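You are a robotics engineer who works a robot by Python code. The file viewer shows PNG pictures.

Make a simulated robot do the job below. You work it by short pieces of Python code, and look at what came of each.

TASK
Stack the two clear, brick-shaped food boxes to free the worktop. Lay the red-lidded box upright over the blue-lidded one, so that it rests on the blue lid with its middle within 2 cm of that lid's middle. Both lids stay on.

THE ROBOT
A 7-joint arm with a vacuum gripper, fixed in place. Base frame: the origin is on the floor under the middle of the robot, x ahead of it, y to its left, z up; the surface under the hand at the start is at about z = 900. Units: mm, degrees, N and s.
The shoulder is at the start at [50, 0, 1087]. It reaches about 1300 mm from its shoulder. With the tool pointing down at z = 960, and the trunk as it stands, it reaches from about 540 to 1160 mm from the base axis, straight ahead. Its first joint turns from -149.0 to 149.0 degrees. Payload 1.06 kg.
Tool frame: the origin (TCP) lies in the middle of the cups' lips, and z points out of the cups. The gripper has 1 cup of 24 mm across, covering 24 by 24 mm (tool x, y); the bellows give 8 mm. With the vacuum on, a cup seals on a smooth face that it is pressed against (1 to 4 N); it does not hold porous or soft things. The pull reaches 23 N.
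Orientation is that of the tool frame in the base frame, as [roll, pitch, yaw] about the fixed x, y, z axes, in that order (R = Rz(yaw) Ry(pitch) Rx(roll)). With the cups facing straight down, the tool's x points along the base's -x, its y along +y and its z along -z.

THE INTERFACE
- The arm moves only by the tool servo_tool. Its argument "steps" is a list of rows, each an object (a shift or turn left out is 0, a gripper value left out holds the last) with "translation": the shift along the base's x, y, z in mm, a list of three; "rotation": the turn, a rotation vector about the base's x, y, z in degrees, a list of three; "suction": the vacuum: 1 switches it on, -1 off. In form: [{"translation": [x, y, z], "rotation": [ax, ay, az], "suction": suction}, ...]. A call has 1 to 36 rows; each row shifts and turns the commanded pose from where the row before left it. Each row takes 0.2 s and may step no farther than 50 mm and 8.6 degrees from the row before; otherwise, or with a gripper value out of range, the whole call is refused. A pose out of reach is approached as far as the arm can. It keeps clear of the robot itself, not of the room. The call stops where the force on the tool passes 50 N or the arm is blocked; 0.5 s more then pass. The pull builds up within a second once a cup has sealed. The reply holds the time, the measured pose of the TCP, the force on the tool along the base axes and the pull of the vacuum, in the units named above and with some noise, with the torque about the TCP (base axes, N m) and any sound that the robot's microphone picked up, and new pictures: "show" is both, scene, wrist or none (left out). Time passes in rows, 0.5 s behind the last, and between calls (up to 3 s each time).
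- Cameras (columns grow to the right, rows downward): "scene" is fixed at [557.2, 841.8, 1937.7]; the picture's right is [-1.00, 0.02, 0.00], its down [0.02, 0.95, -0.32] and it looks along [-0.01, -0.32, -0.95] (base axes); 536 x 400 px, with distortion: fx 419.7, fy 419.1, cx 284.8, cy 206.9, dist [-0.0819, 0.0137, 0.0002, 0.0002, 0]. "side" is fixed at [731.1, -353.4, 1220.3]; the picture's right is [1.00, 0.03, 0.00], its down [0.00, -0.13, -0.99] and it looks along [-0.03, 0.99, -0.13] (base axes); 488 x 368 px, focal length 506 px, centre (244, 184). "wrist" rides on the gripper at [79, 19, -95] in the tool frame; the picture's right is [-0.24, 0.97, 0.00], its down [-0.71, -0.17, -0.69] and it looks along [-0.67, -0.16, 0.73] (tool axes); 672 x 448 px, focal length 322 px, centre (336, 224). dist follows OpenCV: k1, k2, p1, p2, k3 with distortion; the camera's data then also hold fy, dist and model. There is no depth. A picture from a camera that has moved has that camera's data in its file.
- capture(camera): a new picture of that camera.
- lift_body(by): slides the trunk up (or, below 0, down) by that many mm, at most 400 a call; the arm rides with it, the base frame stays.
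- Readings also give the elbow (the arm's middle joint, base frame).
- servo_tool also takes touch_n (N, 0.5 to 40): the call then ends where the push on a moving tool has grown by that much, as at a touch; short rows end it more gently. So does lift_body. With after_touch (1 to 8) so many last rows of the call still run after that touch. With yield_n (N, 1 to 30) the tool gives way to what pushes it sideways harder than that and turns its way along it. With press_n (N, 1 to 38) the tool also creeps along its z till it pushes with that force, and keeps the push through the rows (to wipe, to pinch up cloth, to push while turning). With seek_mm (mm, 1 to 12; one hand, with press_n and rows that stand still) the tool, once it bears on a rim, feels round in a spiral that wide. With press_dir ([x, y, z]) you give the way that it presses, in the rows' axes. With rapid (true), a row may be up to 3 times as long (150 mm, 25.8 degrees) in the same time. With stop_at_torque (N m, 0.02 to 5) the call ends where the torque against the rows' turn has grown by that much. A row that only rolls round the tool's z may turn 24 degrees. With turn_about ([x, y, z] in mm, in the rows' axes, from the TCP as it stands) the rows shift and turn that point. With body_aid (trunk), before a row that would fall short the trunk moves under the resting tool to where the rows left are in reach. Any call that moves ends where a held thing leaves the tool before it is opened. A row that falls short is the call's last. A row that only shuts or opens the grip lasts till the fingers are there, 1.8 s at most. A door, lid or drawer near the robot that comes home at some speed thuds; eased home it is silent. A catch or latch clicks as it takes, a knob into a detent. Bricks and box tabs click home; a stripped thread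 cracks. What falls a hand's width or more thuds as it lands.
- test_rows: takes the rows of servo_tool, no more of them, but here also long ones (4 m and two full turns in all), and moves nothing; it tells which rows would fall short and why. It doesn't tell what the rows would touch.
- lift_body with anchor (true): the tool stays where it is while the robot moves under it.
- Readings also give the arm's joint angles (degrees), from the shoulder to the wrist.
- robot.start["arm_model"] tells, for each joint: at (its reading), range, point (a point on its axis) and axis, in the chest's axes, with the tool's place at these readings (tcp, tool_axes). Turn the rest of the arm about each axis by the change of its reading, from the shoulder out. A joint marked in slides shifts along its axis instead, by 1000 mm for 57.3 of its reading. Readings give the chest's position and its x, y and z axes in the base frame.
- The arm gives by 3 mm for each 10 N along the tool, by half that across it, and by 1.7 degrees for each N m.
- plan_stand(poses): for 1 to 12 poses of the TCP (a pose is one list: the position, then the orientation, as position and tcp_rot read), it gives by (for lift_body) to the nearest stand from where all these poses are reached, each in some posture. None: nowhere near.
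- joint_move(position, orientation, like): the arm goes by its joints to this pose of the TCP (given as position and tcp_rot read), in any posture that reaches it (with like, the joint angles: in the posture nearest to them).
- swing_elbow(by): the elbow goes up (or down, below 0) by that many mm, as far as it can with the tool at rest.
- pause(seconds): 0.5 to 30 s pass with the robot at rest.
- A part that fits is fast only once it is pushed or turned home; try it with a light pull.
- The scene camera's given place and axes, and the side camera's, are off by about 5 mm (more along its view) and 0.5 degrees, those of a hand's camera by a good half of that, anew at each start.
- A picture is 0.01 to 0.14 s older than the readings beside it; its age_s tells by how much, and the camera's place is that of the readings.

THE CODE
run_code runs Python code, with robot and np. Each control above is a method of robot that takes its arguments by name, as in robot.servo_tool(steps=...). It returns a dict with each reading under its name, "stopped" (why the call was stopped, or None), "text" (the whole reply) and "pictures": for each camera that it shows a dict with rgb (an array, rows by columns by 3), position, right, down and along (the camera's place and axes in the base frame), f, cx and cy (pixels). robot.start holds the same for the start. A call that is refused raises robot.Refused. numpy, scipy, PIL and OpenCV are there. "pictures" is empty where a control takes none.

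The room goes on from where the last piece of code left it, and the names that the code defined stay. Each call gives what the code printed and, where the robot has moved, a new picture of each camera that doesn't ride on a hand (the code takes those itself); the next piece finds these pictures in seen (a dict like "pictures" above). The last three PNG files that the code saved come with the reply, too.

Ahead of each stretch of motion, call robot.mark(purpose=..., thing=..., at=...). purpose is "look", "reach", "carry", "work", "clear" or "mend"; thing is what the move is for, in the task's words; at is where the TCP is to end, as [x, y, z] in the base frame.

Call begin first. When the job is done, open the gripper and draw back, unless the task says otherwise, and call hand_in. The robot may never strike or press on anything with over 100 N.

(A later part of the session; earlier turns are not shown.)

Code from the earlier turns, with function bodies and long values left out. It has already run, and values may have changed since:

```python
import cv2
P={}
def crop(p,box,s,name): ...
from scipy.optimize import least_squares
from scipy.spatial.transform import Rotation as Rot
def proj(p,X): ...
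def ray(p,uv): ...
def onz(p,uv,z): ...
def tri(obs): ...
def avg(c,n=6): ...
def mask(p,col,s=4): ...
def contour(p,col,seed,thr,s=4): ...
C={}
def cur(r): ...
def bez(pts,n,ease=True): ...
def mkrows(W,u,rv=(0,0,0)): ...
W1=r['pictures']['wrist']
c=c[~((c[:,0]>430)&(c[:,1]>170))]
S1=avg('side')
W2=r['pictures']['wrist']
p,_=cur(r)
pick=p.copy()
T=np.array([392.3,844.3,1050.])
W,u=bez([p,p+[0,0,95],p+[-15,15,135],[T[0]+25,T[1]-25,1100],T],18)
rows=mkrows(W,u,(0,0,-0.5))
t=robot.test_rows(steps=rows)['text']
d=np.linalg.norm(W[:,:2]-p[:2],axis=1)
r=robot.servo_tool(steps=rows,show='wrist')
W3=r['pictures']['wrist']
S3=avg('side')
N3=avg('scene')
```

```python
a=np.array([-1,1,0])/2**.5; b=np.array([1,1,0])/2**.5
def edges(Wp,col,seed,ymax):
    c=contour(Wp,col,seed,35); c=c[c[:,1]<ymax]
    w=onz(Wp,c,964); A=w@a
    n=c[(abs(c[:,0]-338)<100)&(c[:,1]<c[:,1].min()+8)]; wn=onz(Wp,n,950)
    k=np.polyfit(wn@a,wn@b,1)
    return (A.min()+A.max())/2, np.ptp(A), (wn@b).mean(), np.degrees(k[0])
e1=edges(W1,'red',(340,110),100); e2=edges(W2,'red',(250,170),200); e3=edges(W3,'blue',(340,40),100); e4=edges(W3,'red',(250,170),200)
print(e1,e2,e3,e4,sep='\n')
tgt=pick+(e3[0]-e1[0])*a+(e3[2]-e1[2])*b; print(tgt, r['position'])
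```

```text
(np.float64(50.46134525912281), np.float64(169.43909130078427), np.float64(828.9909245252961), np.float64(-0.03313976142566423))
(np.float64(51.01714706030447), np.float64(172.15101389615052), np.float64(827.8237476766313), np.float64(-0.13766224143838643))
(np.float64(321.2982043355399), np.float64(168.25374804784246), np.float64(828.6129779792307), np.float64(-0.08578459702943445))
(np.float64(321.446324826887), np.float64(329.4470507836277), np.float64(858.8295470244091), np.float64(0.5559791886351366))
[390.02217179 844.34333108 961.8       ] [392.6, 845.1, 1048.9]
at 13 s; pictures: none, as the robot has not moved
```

```python
robot.mark(purpose='carry',thing='red-lidded box onto the blue lid',at=[390.3,844.3,1024])
rows=[{'translation':[-0.75,-0.2,-4.5]}]*3+[{'translation':[0,0,-2]}]*11
r=robot.servo_tool(steps=rows,touch_n=2.5,show='wrist'); print(r['text'])
W4=r['pictures']['wrist']; crop(W4,(0,0,672,448),2,'c.png')
S4=avg('side'); crop(S4,(65,160,185,275),8,'b.png')
```

```text
t: 15.3
position: [390.4, 843.0, 1031.8]
tcp_rot: [179.7, 0.0, -122.0]
force: [-0.2, 0.2, -1.0]
moment: [-0.01, -0.02, 0.01]
pull: 22.9
joint angles: [-68.0, 98.6, 13.5, 11.7, 0.3, -98.5, 10.1]
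elbow: [356.3, 753.6, 1210.7]
joints allow a turn about the tool's z of: [160.0, -180.0]
trunk travel left (down, up): [-582.0, 128.0]
chest position: [-0.8, -0.2, 1087.3]
chest axes: [[1.0, 0.0, 0.0], [0.0, 1.0, -0.0002], [0.0, 0.0002, 1.0]]
stopped in row 8: the force on the tool changed by as much as was asked; the commanded pose now lies on the row's line, as far along as the tool got
at 15 s; pictures: scene, side, c.png, b.png
```

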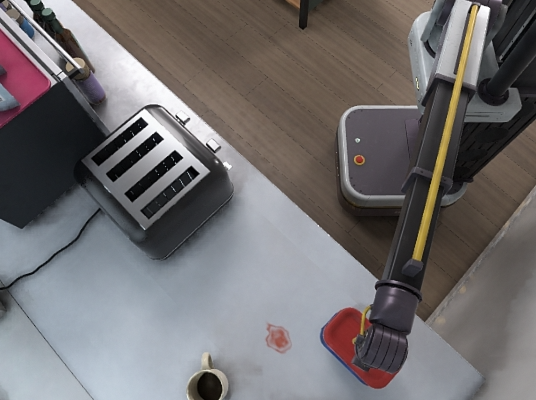

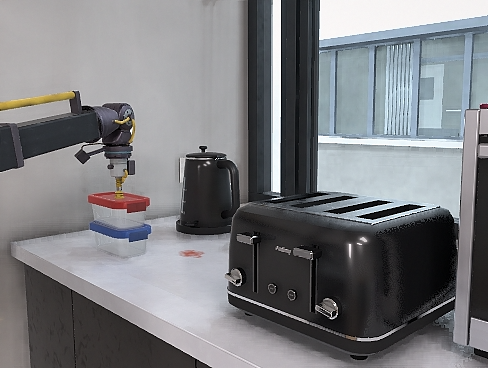

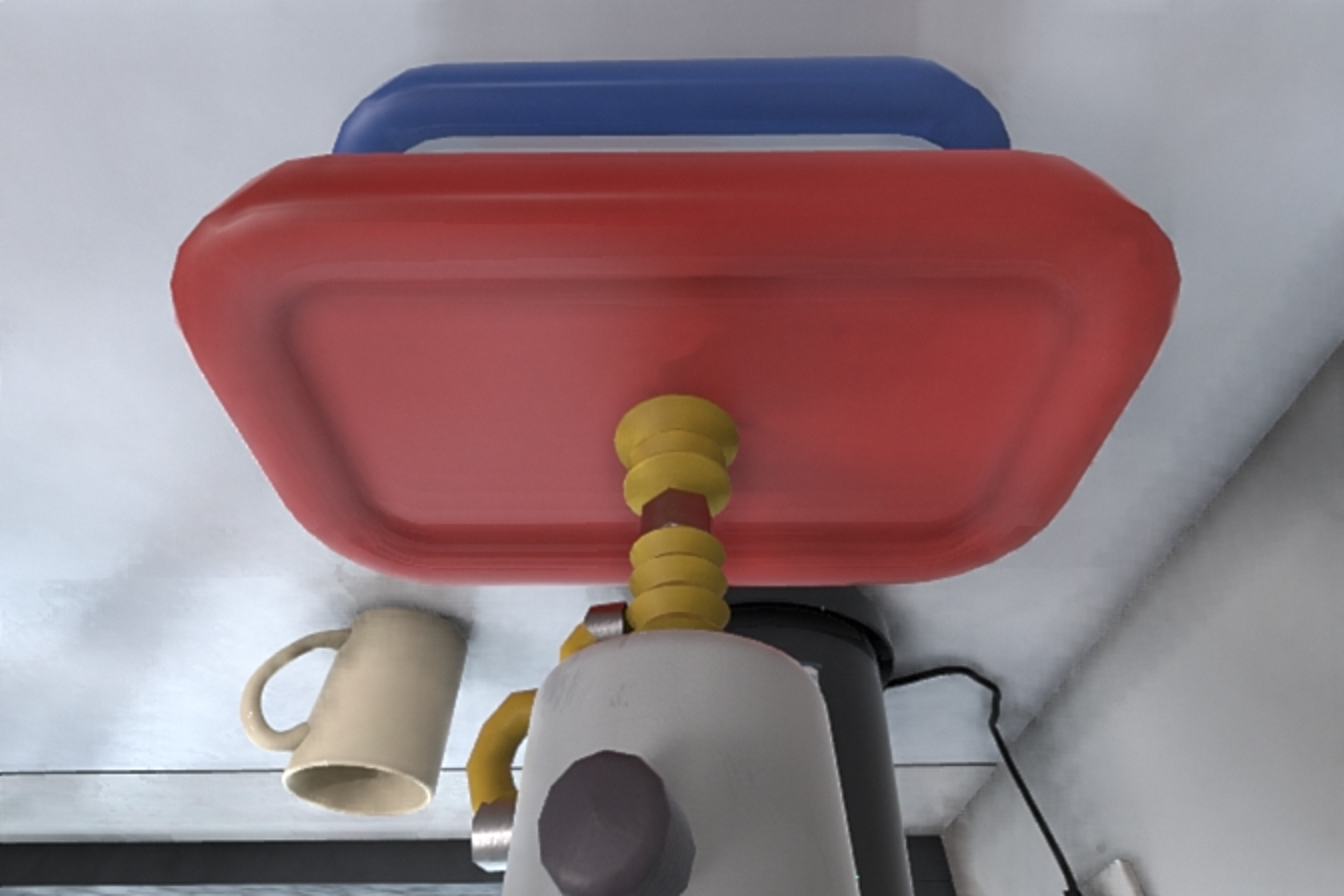

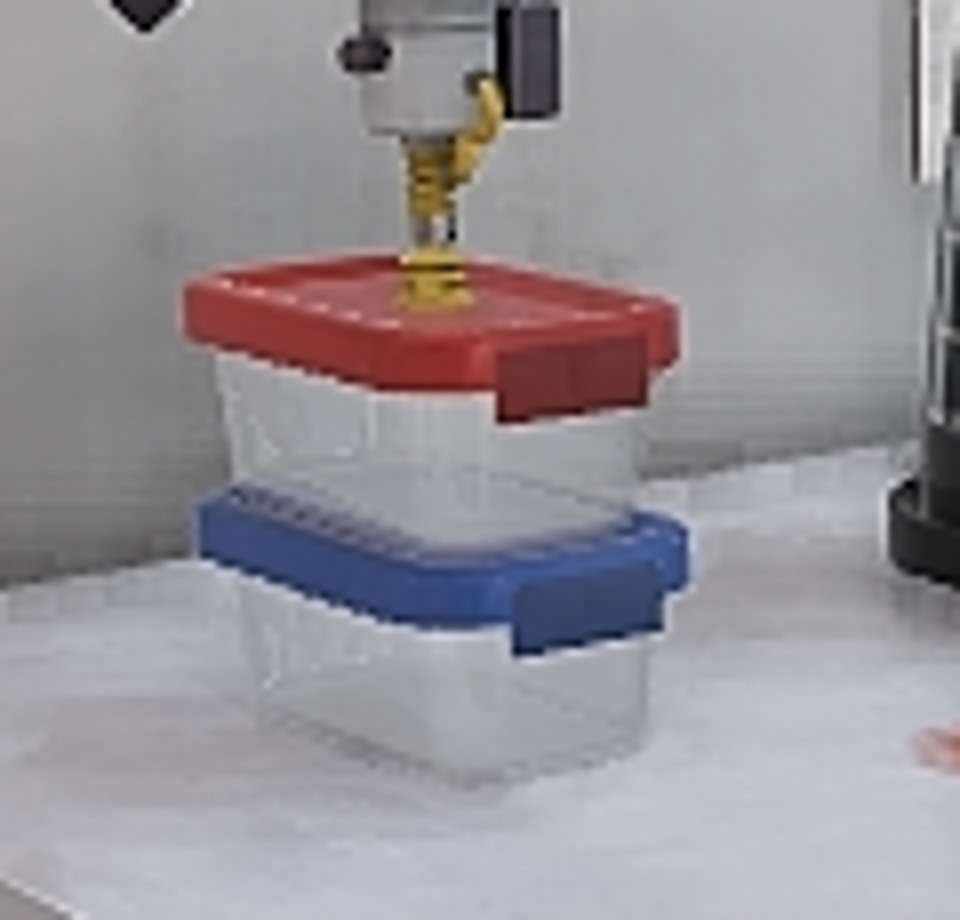

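```python
# correct the wrist camera by the cup's seen place (pure rotation), then measure across the box
def corr(Wp):
    q=dict(Wp); q['cx']=Wp['cx']+3; 
    R=Rot.from_rotvec(Wp['right']*np.radians(1.0))
    q['down']=R.apply(Wp['down']); q['along']=R.apply(Wp['along']); q['position']=Wp['position']-1.4*Wp['down']
    return q
print(proj(corr(W1),[586.0,652.9,1040.8])*2)
q=corr(W2)
for nm,uv,z in [('bottom near',(677,137),900),('bottom near',(677,137),895),('skirt near',(677,155),950),('recess near',(677,284),963),('recess far',(560,528),963),('rim far',(560,587),967),('recess L',(318,420),963),('recess R',(1040,420),963),('bottom L',(410,153),900),('bottom R',(945,151),900)]:
    w=onz(q,np.array(uv)/2,z)[0]-pick; print(nm,round(w@a,1),round(w@b,1))
print('stain',tri([(P['scene'],(220+296/5,215+620/5)),(corr(W1),(957/2,396/2)),(S4,(191.5,253.5))]))
e5=edges(W4,'blue',(340,50),100); print(e5)
print(edges(W4,'blue',(340,50),100)[2]-e1[2]-(np.array(r['position'])-pick)@b)
crop(avg('wrist'),(150,15,530,95),4,'c.png')
```

```text
[[676.96083757 438.07496945]]
bottom near -0.0 -36.6
bottom near -0.0 -35.1
skirt near 0.1 -48.9
recess near 0.1 -33.5
recess far -25.9 25.8
rim far -27.4 42.2
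recess L -67.7 -5.3
recess R 68.4 -5.3
bottom L -61.9 -33.1
bottom R 61.9 -33.5
stain [568.25916212 818.58018151 897.88934086]
(np.float64(321.5220377173048), np.float64(162.02324016577714), np.float64(829.4090994616679), np.float64(-0.19060216578293457))
1.4788351081515867
at 15 s; pictures: c.png
```

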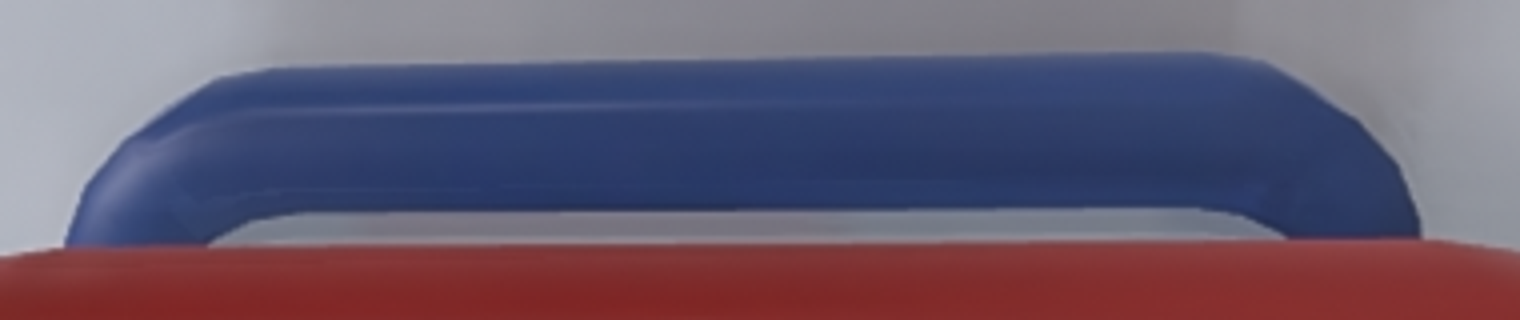

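```python
robot.mark(purpose='carry',thing='red-lidded box onto the blue lid',at=[391,844.2,1029])
rows=[{'translation':[0.4,0.55,-0.6]}]*2+[{'translation':[0,0,-0.9]}]*9
r=robot.servo_tool(steps=rows,touch_n=4,show='wrist'); print(r['text'])
W5=r['pictures']['wrist']; crop(W5,(0,0,672,448),2,'c.png')
S5=avg('side'); crop(S5,(65,160,185,275),8,'b.png')
```

```text
t: 16.9
position: [390.7, 844.5, 1029.5]
tcp_rot: [179.7, -0.1, -122.0]
force: [-0.2, 0.7, 0.6]
moment: [-0.08, 0.04, 0.0]
pull: 23.1
joint angles: [-67.9, 98.5, 13.5, 11.7, 0.3, -98.6, 10.1]
elbow: [356.4, 754.3, 1207.9]
joints allow a turn about the tool's z of: [160.0, -180.0]
trunk travel left (down, up): [-582.0, 128.0]
chest position: [-0.8, -0.3, 1087.4]
chest axes: [[1.0, 0.0, 0.0], [0.0, 1.0, -0.0001], [0.0, 0.0001, 1.0]]
stopped in row 5: the force on the tool changed by as much as was asked; the commanded pose now lies on the row's line, as far along as the tool got
at 17 s; pictures: scene, side, c.png, b.png
```

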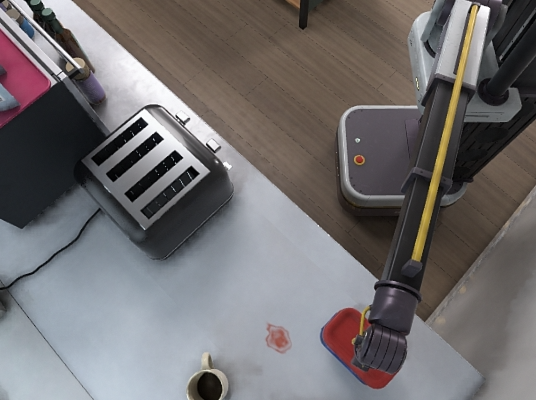

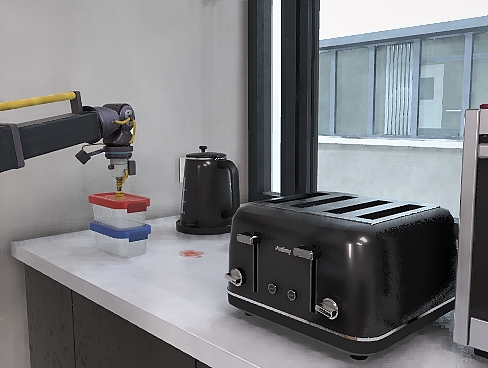

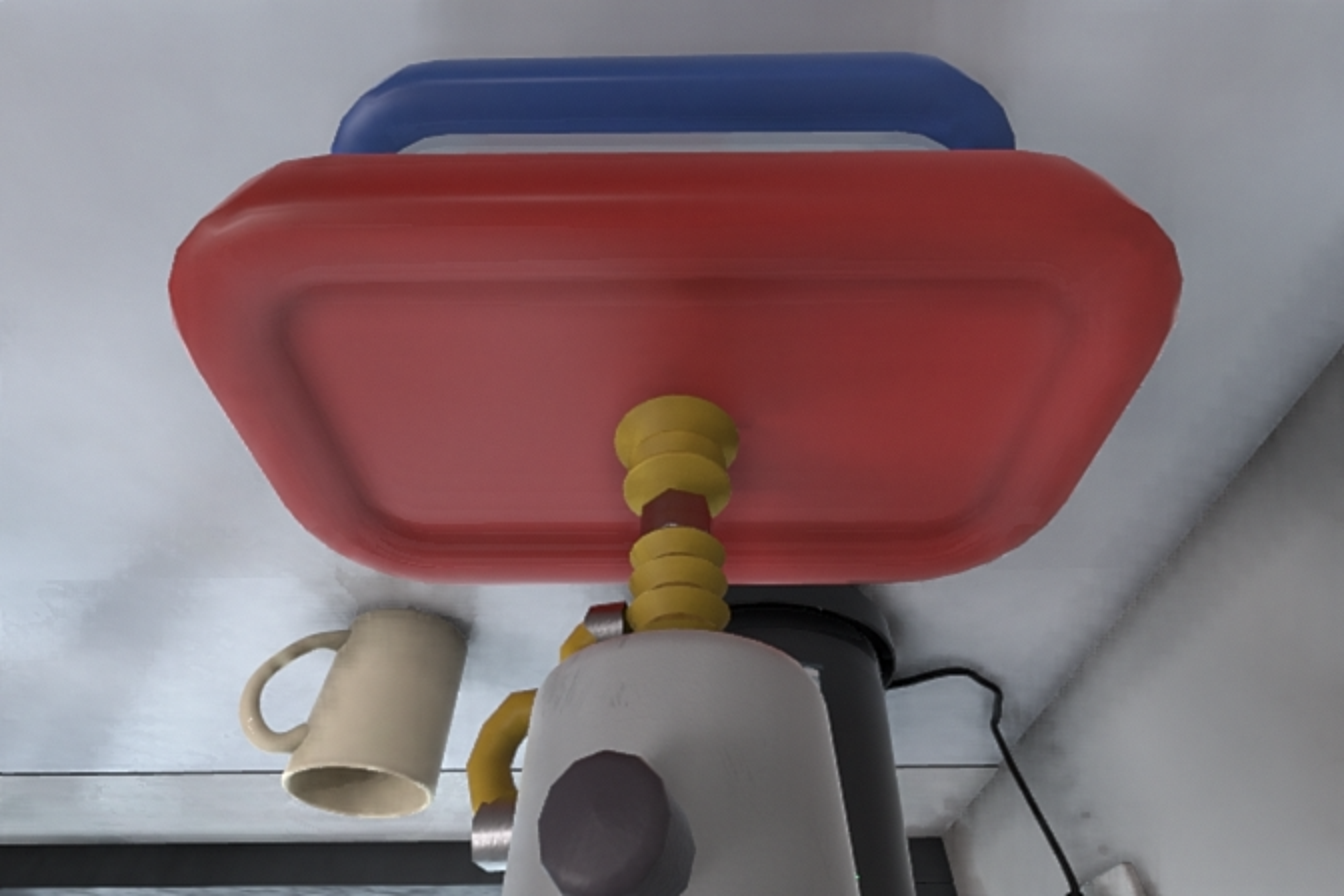

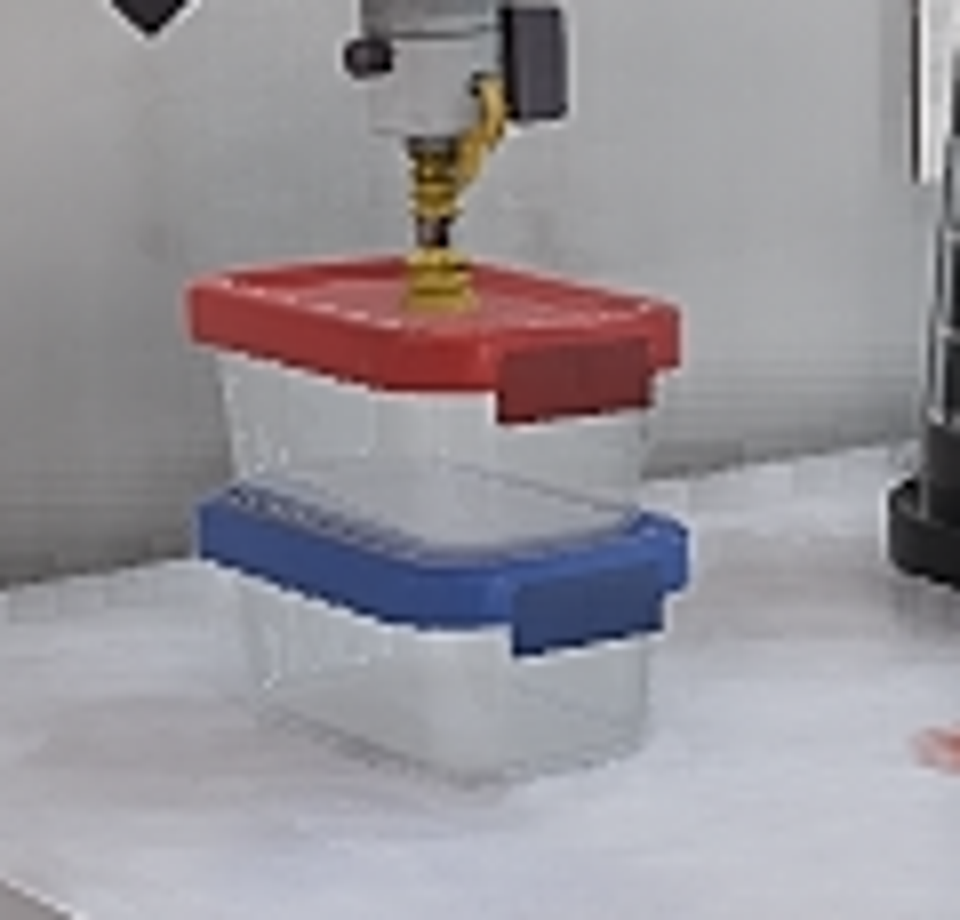

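```python
p,_=cur(r)
robot.mark(purpose='clear',thing='red-lidded box',at=(p+[0,0,130]).round().tolist())
r=robot.servo_tool(steps=[{'suction':-1},{'translation':[0,0,0]}]); print(r['pull'],r['force'])
assert r['pull']<2
W,u=bez([p,p+[0,0,130]],8)
r=robot.servo_tool(steps=mkrows(W,u),show='wrist'); print(r['text'])
W6=r['pictures']['wrist']; crop(W6,(0,0,672,448),2,'c.png')
S6=avg('side'); crop(S6,(65,160,185,275),8,'b.png')
N6=avg('scene'); crop(N6,(290,280,430,400),7,'a.png')
c=contour(N6,'red',(345,330),36); w=onz(N6,c,967+67.5)
wb=onz(P['scene'],C['blue','scene'],967)
for nm,x in [('red',w),('blue',wb)]: print(nm,(x@a).min().round(1),(x@a).max().round(1),(x@b).min().round(1),(x@b).max().round(1))
```

```text
0.0 [0.1, 0.5, 0.5]
t: 19.6
position: [391.8, 845.0, 1160.5]
tcp_rot: [-179.8, 0.1, -122.1]
force: [0.0, 0.2, -0.4]
moment: [-0.02, -0.01, 0.03]
pull: 0.1
joint angles: [-68.0, 106.3, 14.3, 12.6, -0.1, -106.3, 10.1]
elbow: [357.2, 756.0, 1328.9]
joints allow a turn about the tool's z of: [160.0, -180.0]
trunk travel left (down, up): [-582.0, 128.0]
chest position: [-0.8, -0.1, 1087.4]
chest axes: [[1.0, 0.0, 0.0], [0.0, 1.0, -0.0003], [0.0, 0.0003, 1.0]]
red 230.8 399.8 769.2 926.5
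blue 231.8 399.0 828.6 925.1
at 20 s; pictures: scene, side, c.png, b.png, a.png
```

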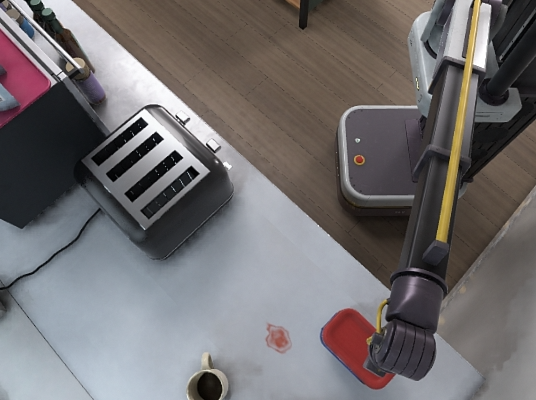

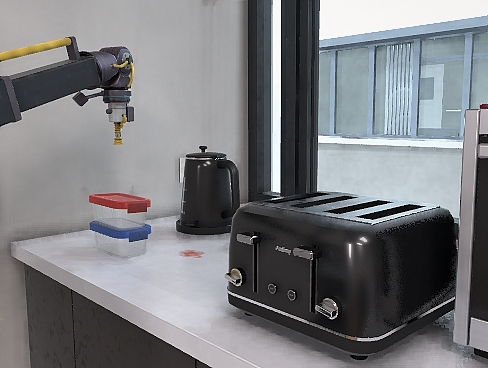

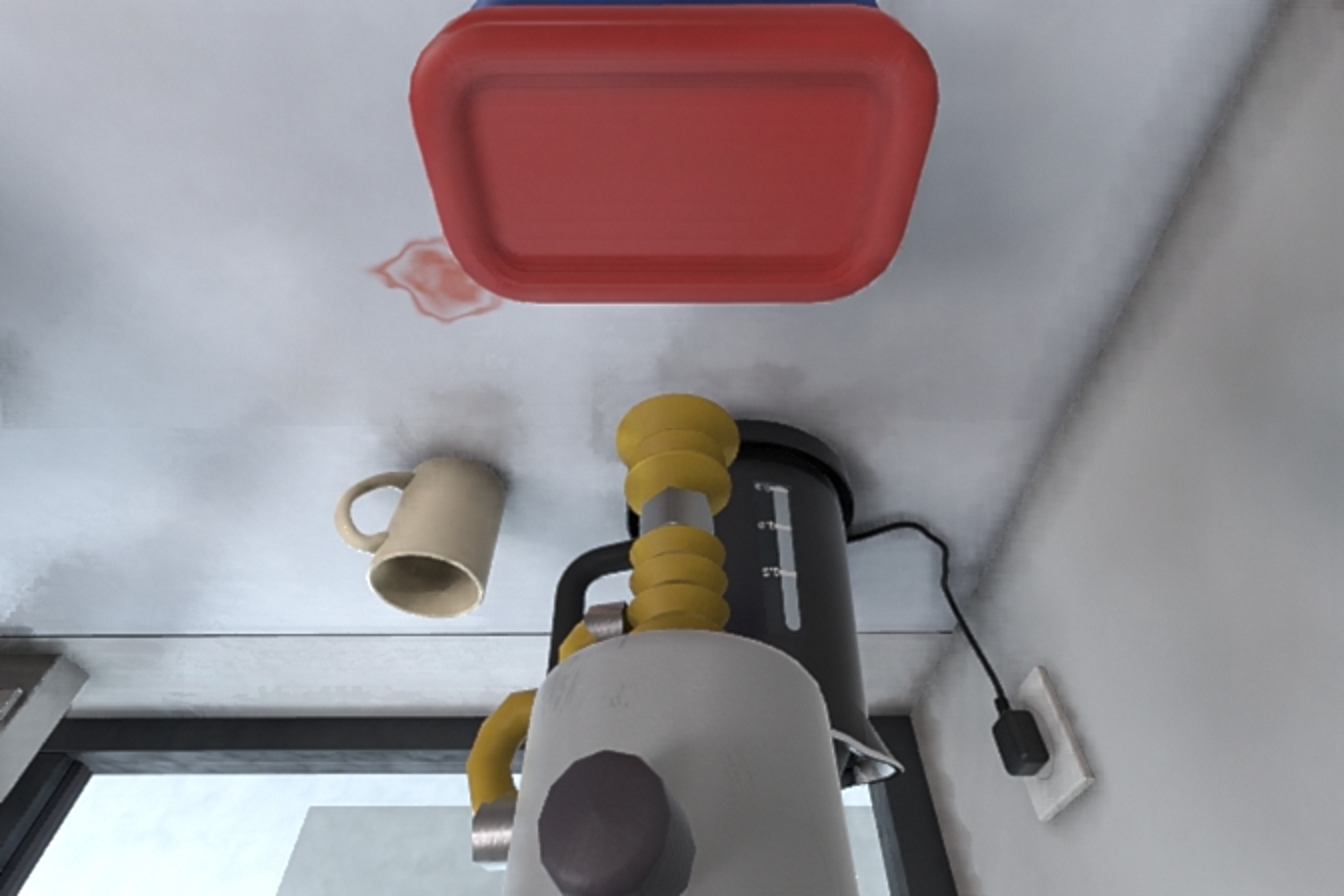

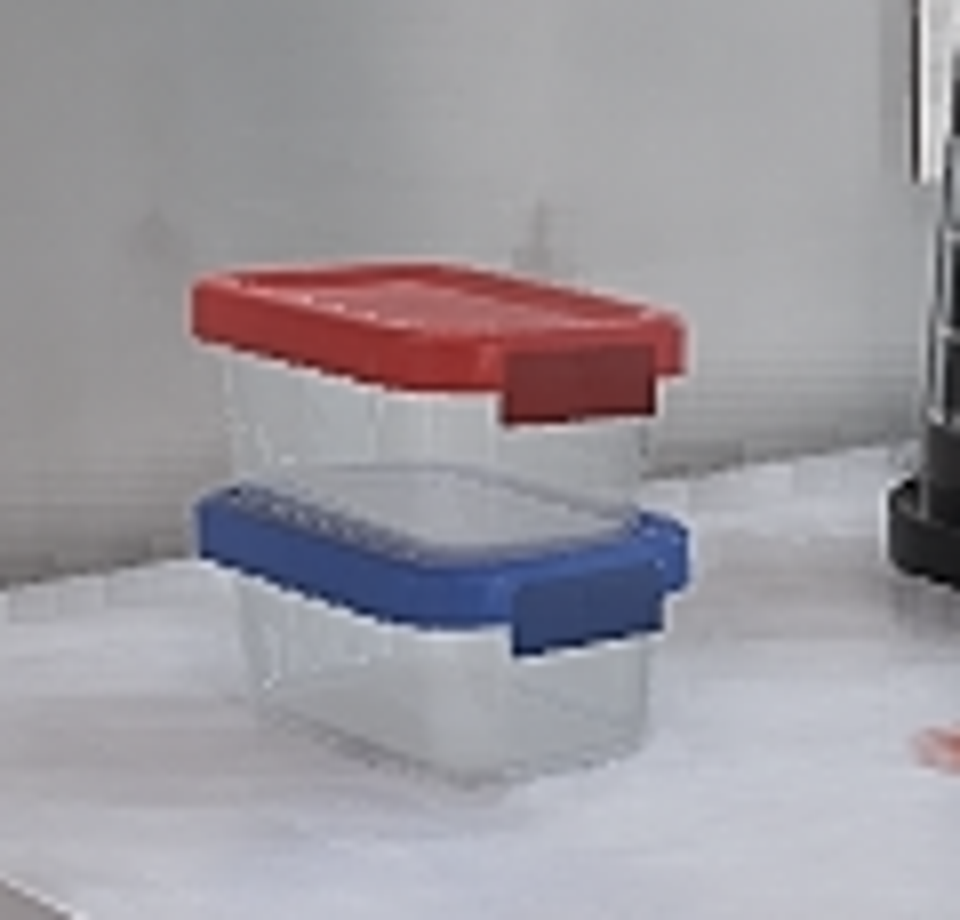

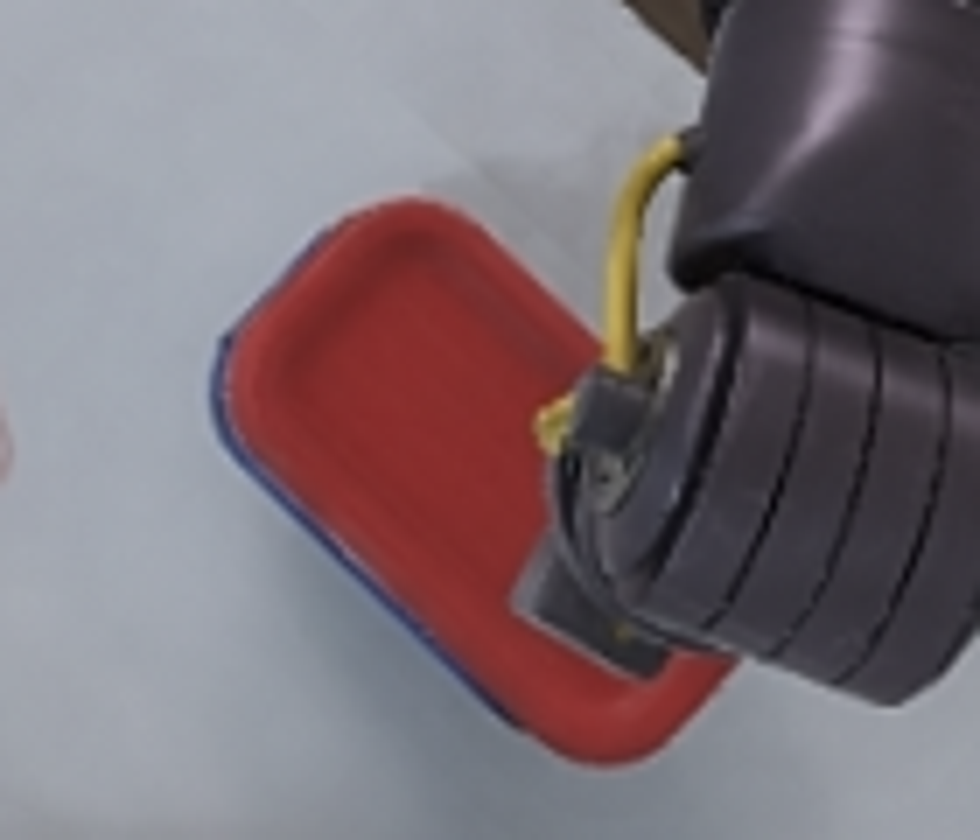

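```python
def rr(L,Wd,rad,n=10):
    pts=[]
    for k,(sx,sy) in enumerate([(1,1),(-1,1),(-1,-1),(1,-1)]):
        t=np.linspace(0,np.pi/2,n)+k*np.pi/2
        pts.append(np.c_[sx*(L/2-rad)+rad*np.cos(t),sy*(Wd/2-rad)+rad*np.sin(t)])
    return np.vstack(pts)
def model(s):
    L,Wd,rad,h,tw,th=s
    o=rr(L,Wd,rad); i=rr(L-7,Wd-7,rad-3.5)
    return np.vstack([np.c_[i,np.zeros(len(i))],np.c_[o,np.full(len(o),-3)],np.c_[o,np.full(len(o),-h)]])
def rmask(p,col,seed,s=4):
    im=cv2.resize(p['rgb'],None,fx=s,fy=s,interpolation=cv2.INTER_CUBIC).astype(float)
    R,G,B=im[...,0],im[...,1],im[...,2]
    m=(((R-G)>48)&((G-B)<25)) if col=='red' else ((B-(R+G)/2)>42)
    n,l=cv2.connectedComponents(m.astype(np.uint8)); m=(l==l[int(seed[1]*s),int(seed[0]*s)]).astype(np.uint8)
    c=max(cv2.findContours(m,cv2.RETR_EXTERNAL,cv2.CHAIN_APPROX_NONE)[0],key=len).reshape(-1,2)
    return (c+0.5)/s
from scipy.spatial import ConvexHull
def res(pose,s,p,c):
    X=Rot.from_euler('xyz',[pose[3],pose[4],pose[5]],degrees=True).apply(model(s))+pose[:3]
    H=ConvexHull(proj(p,X)).equations
    return (c@H[:,:2].T+H[:,2]).max(1)
def notab(c,x0,x1): return c[~((c[:,0]>x0)&(c[:,0]<x1)&(c[:,1]>c[:,1].mean()))]
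s=[165,96,25,17,0,0]
for nm,p,col,seed,tb,x0 in [('red start',P['side'],'red',(187,252),(201,224),[582,653,968]),('blue',P['side'],'blue',(118,234),(128,149),[391,844,968]),('red hanging',S3,'red',(118,197),(127,148),[393,845,1054]),('red end',S6,'red',(118,205),(126,148),[391,844,1035])]:
    c=notab(rmask(p,col,seed),*tb)
    f=least_squares(lambda v:res(np.r_[v[0],x0[1],v[1],v[2],v[3],134.8],s,p,c),[x0[0],x0[2],0.01,0.01],loss='cauchy',f_scale=0.4)
    print(nm,f.x.round(1),np.median(abs(f.fun)).round(2))
for nm,p,seed,x0 in [('start',corr(W1),(340,110),[582,653,968]),('end',corr(W6),(340,80),[391,844,1035])]:
    c=rmask(p,'red',seed)
    f=least_squares(lambda v:res(v,s,p,c),x0+[0.01,0.01,135],loss='cauchy',f_scale=0.6); print('wrist',nm,f.x.round(1),np.median(abs(f.fun)).round(2))
w=onz(N6,rmask(N6,'red',(345,330)),967+67)
for nm,x in [('red',w),('blue',wb)]: print(nm,(((x@a).min()+(x@a).max())/2).round(1),(((x@b).min()+(x@b).max())/2).round(1))
S7=avg('side'); print('change',np.abs(S7['rgb'][185:260,85:155].astype(float)-S6['rgb'][185:260,85:155]).mean())
```

```text
red start [5.816e+02 9.657e+02 5.000e-01 5.000e-01] 0.09
blue [3.934e+02 9.651e+02 2.800e+00 2.000e-01] 0.17
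red hanging [3.9330e+02 1.0511e+03 1.5000e+00 1.0000e-01] 0.13
red end [ 392.8 1030.9    4.1    0. ] 0.09
wrist start [5.828e+02 6.518e+02 9.678e+02 3.400e+00 1.000e-01 1.349e+02] 0.2
wrist end [3.9290e+02 8.4440e+02 1.0343e+03 6.4000e+00 2.0000e-01 1.3450e+02] 0.34
red 315.2 877.3
blue 315.4 876.8
change 0.3393015873015873
at 20 s; pictures: none, as the robot has not moved
```

Request:
hand_in()

```text
Handed in.
```

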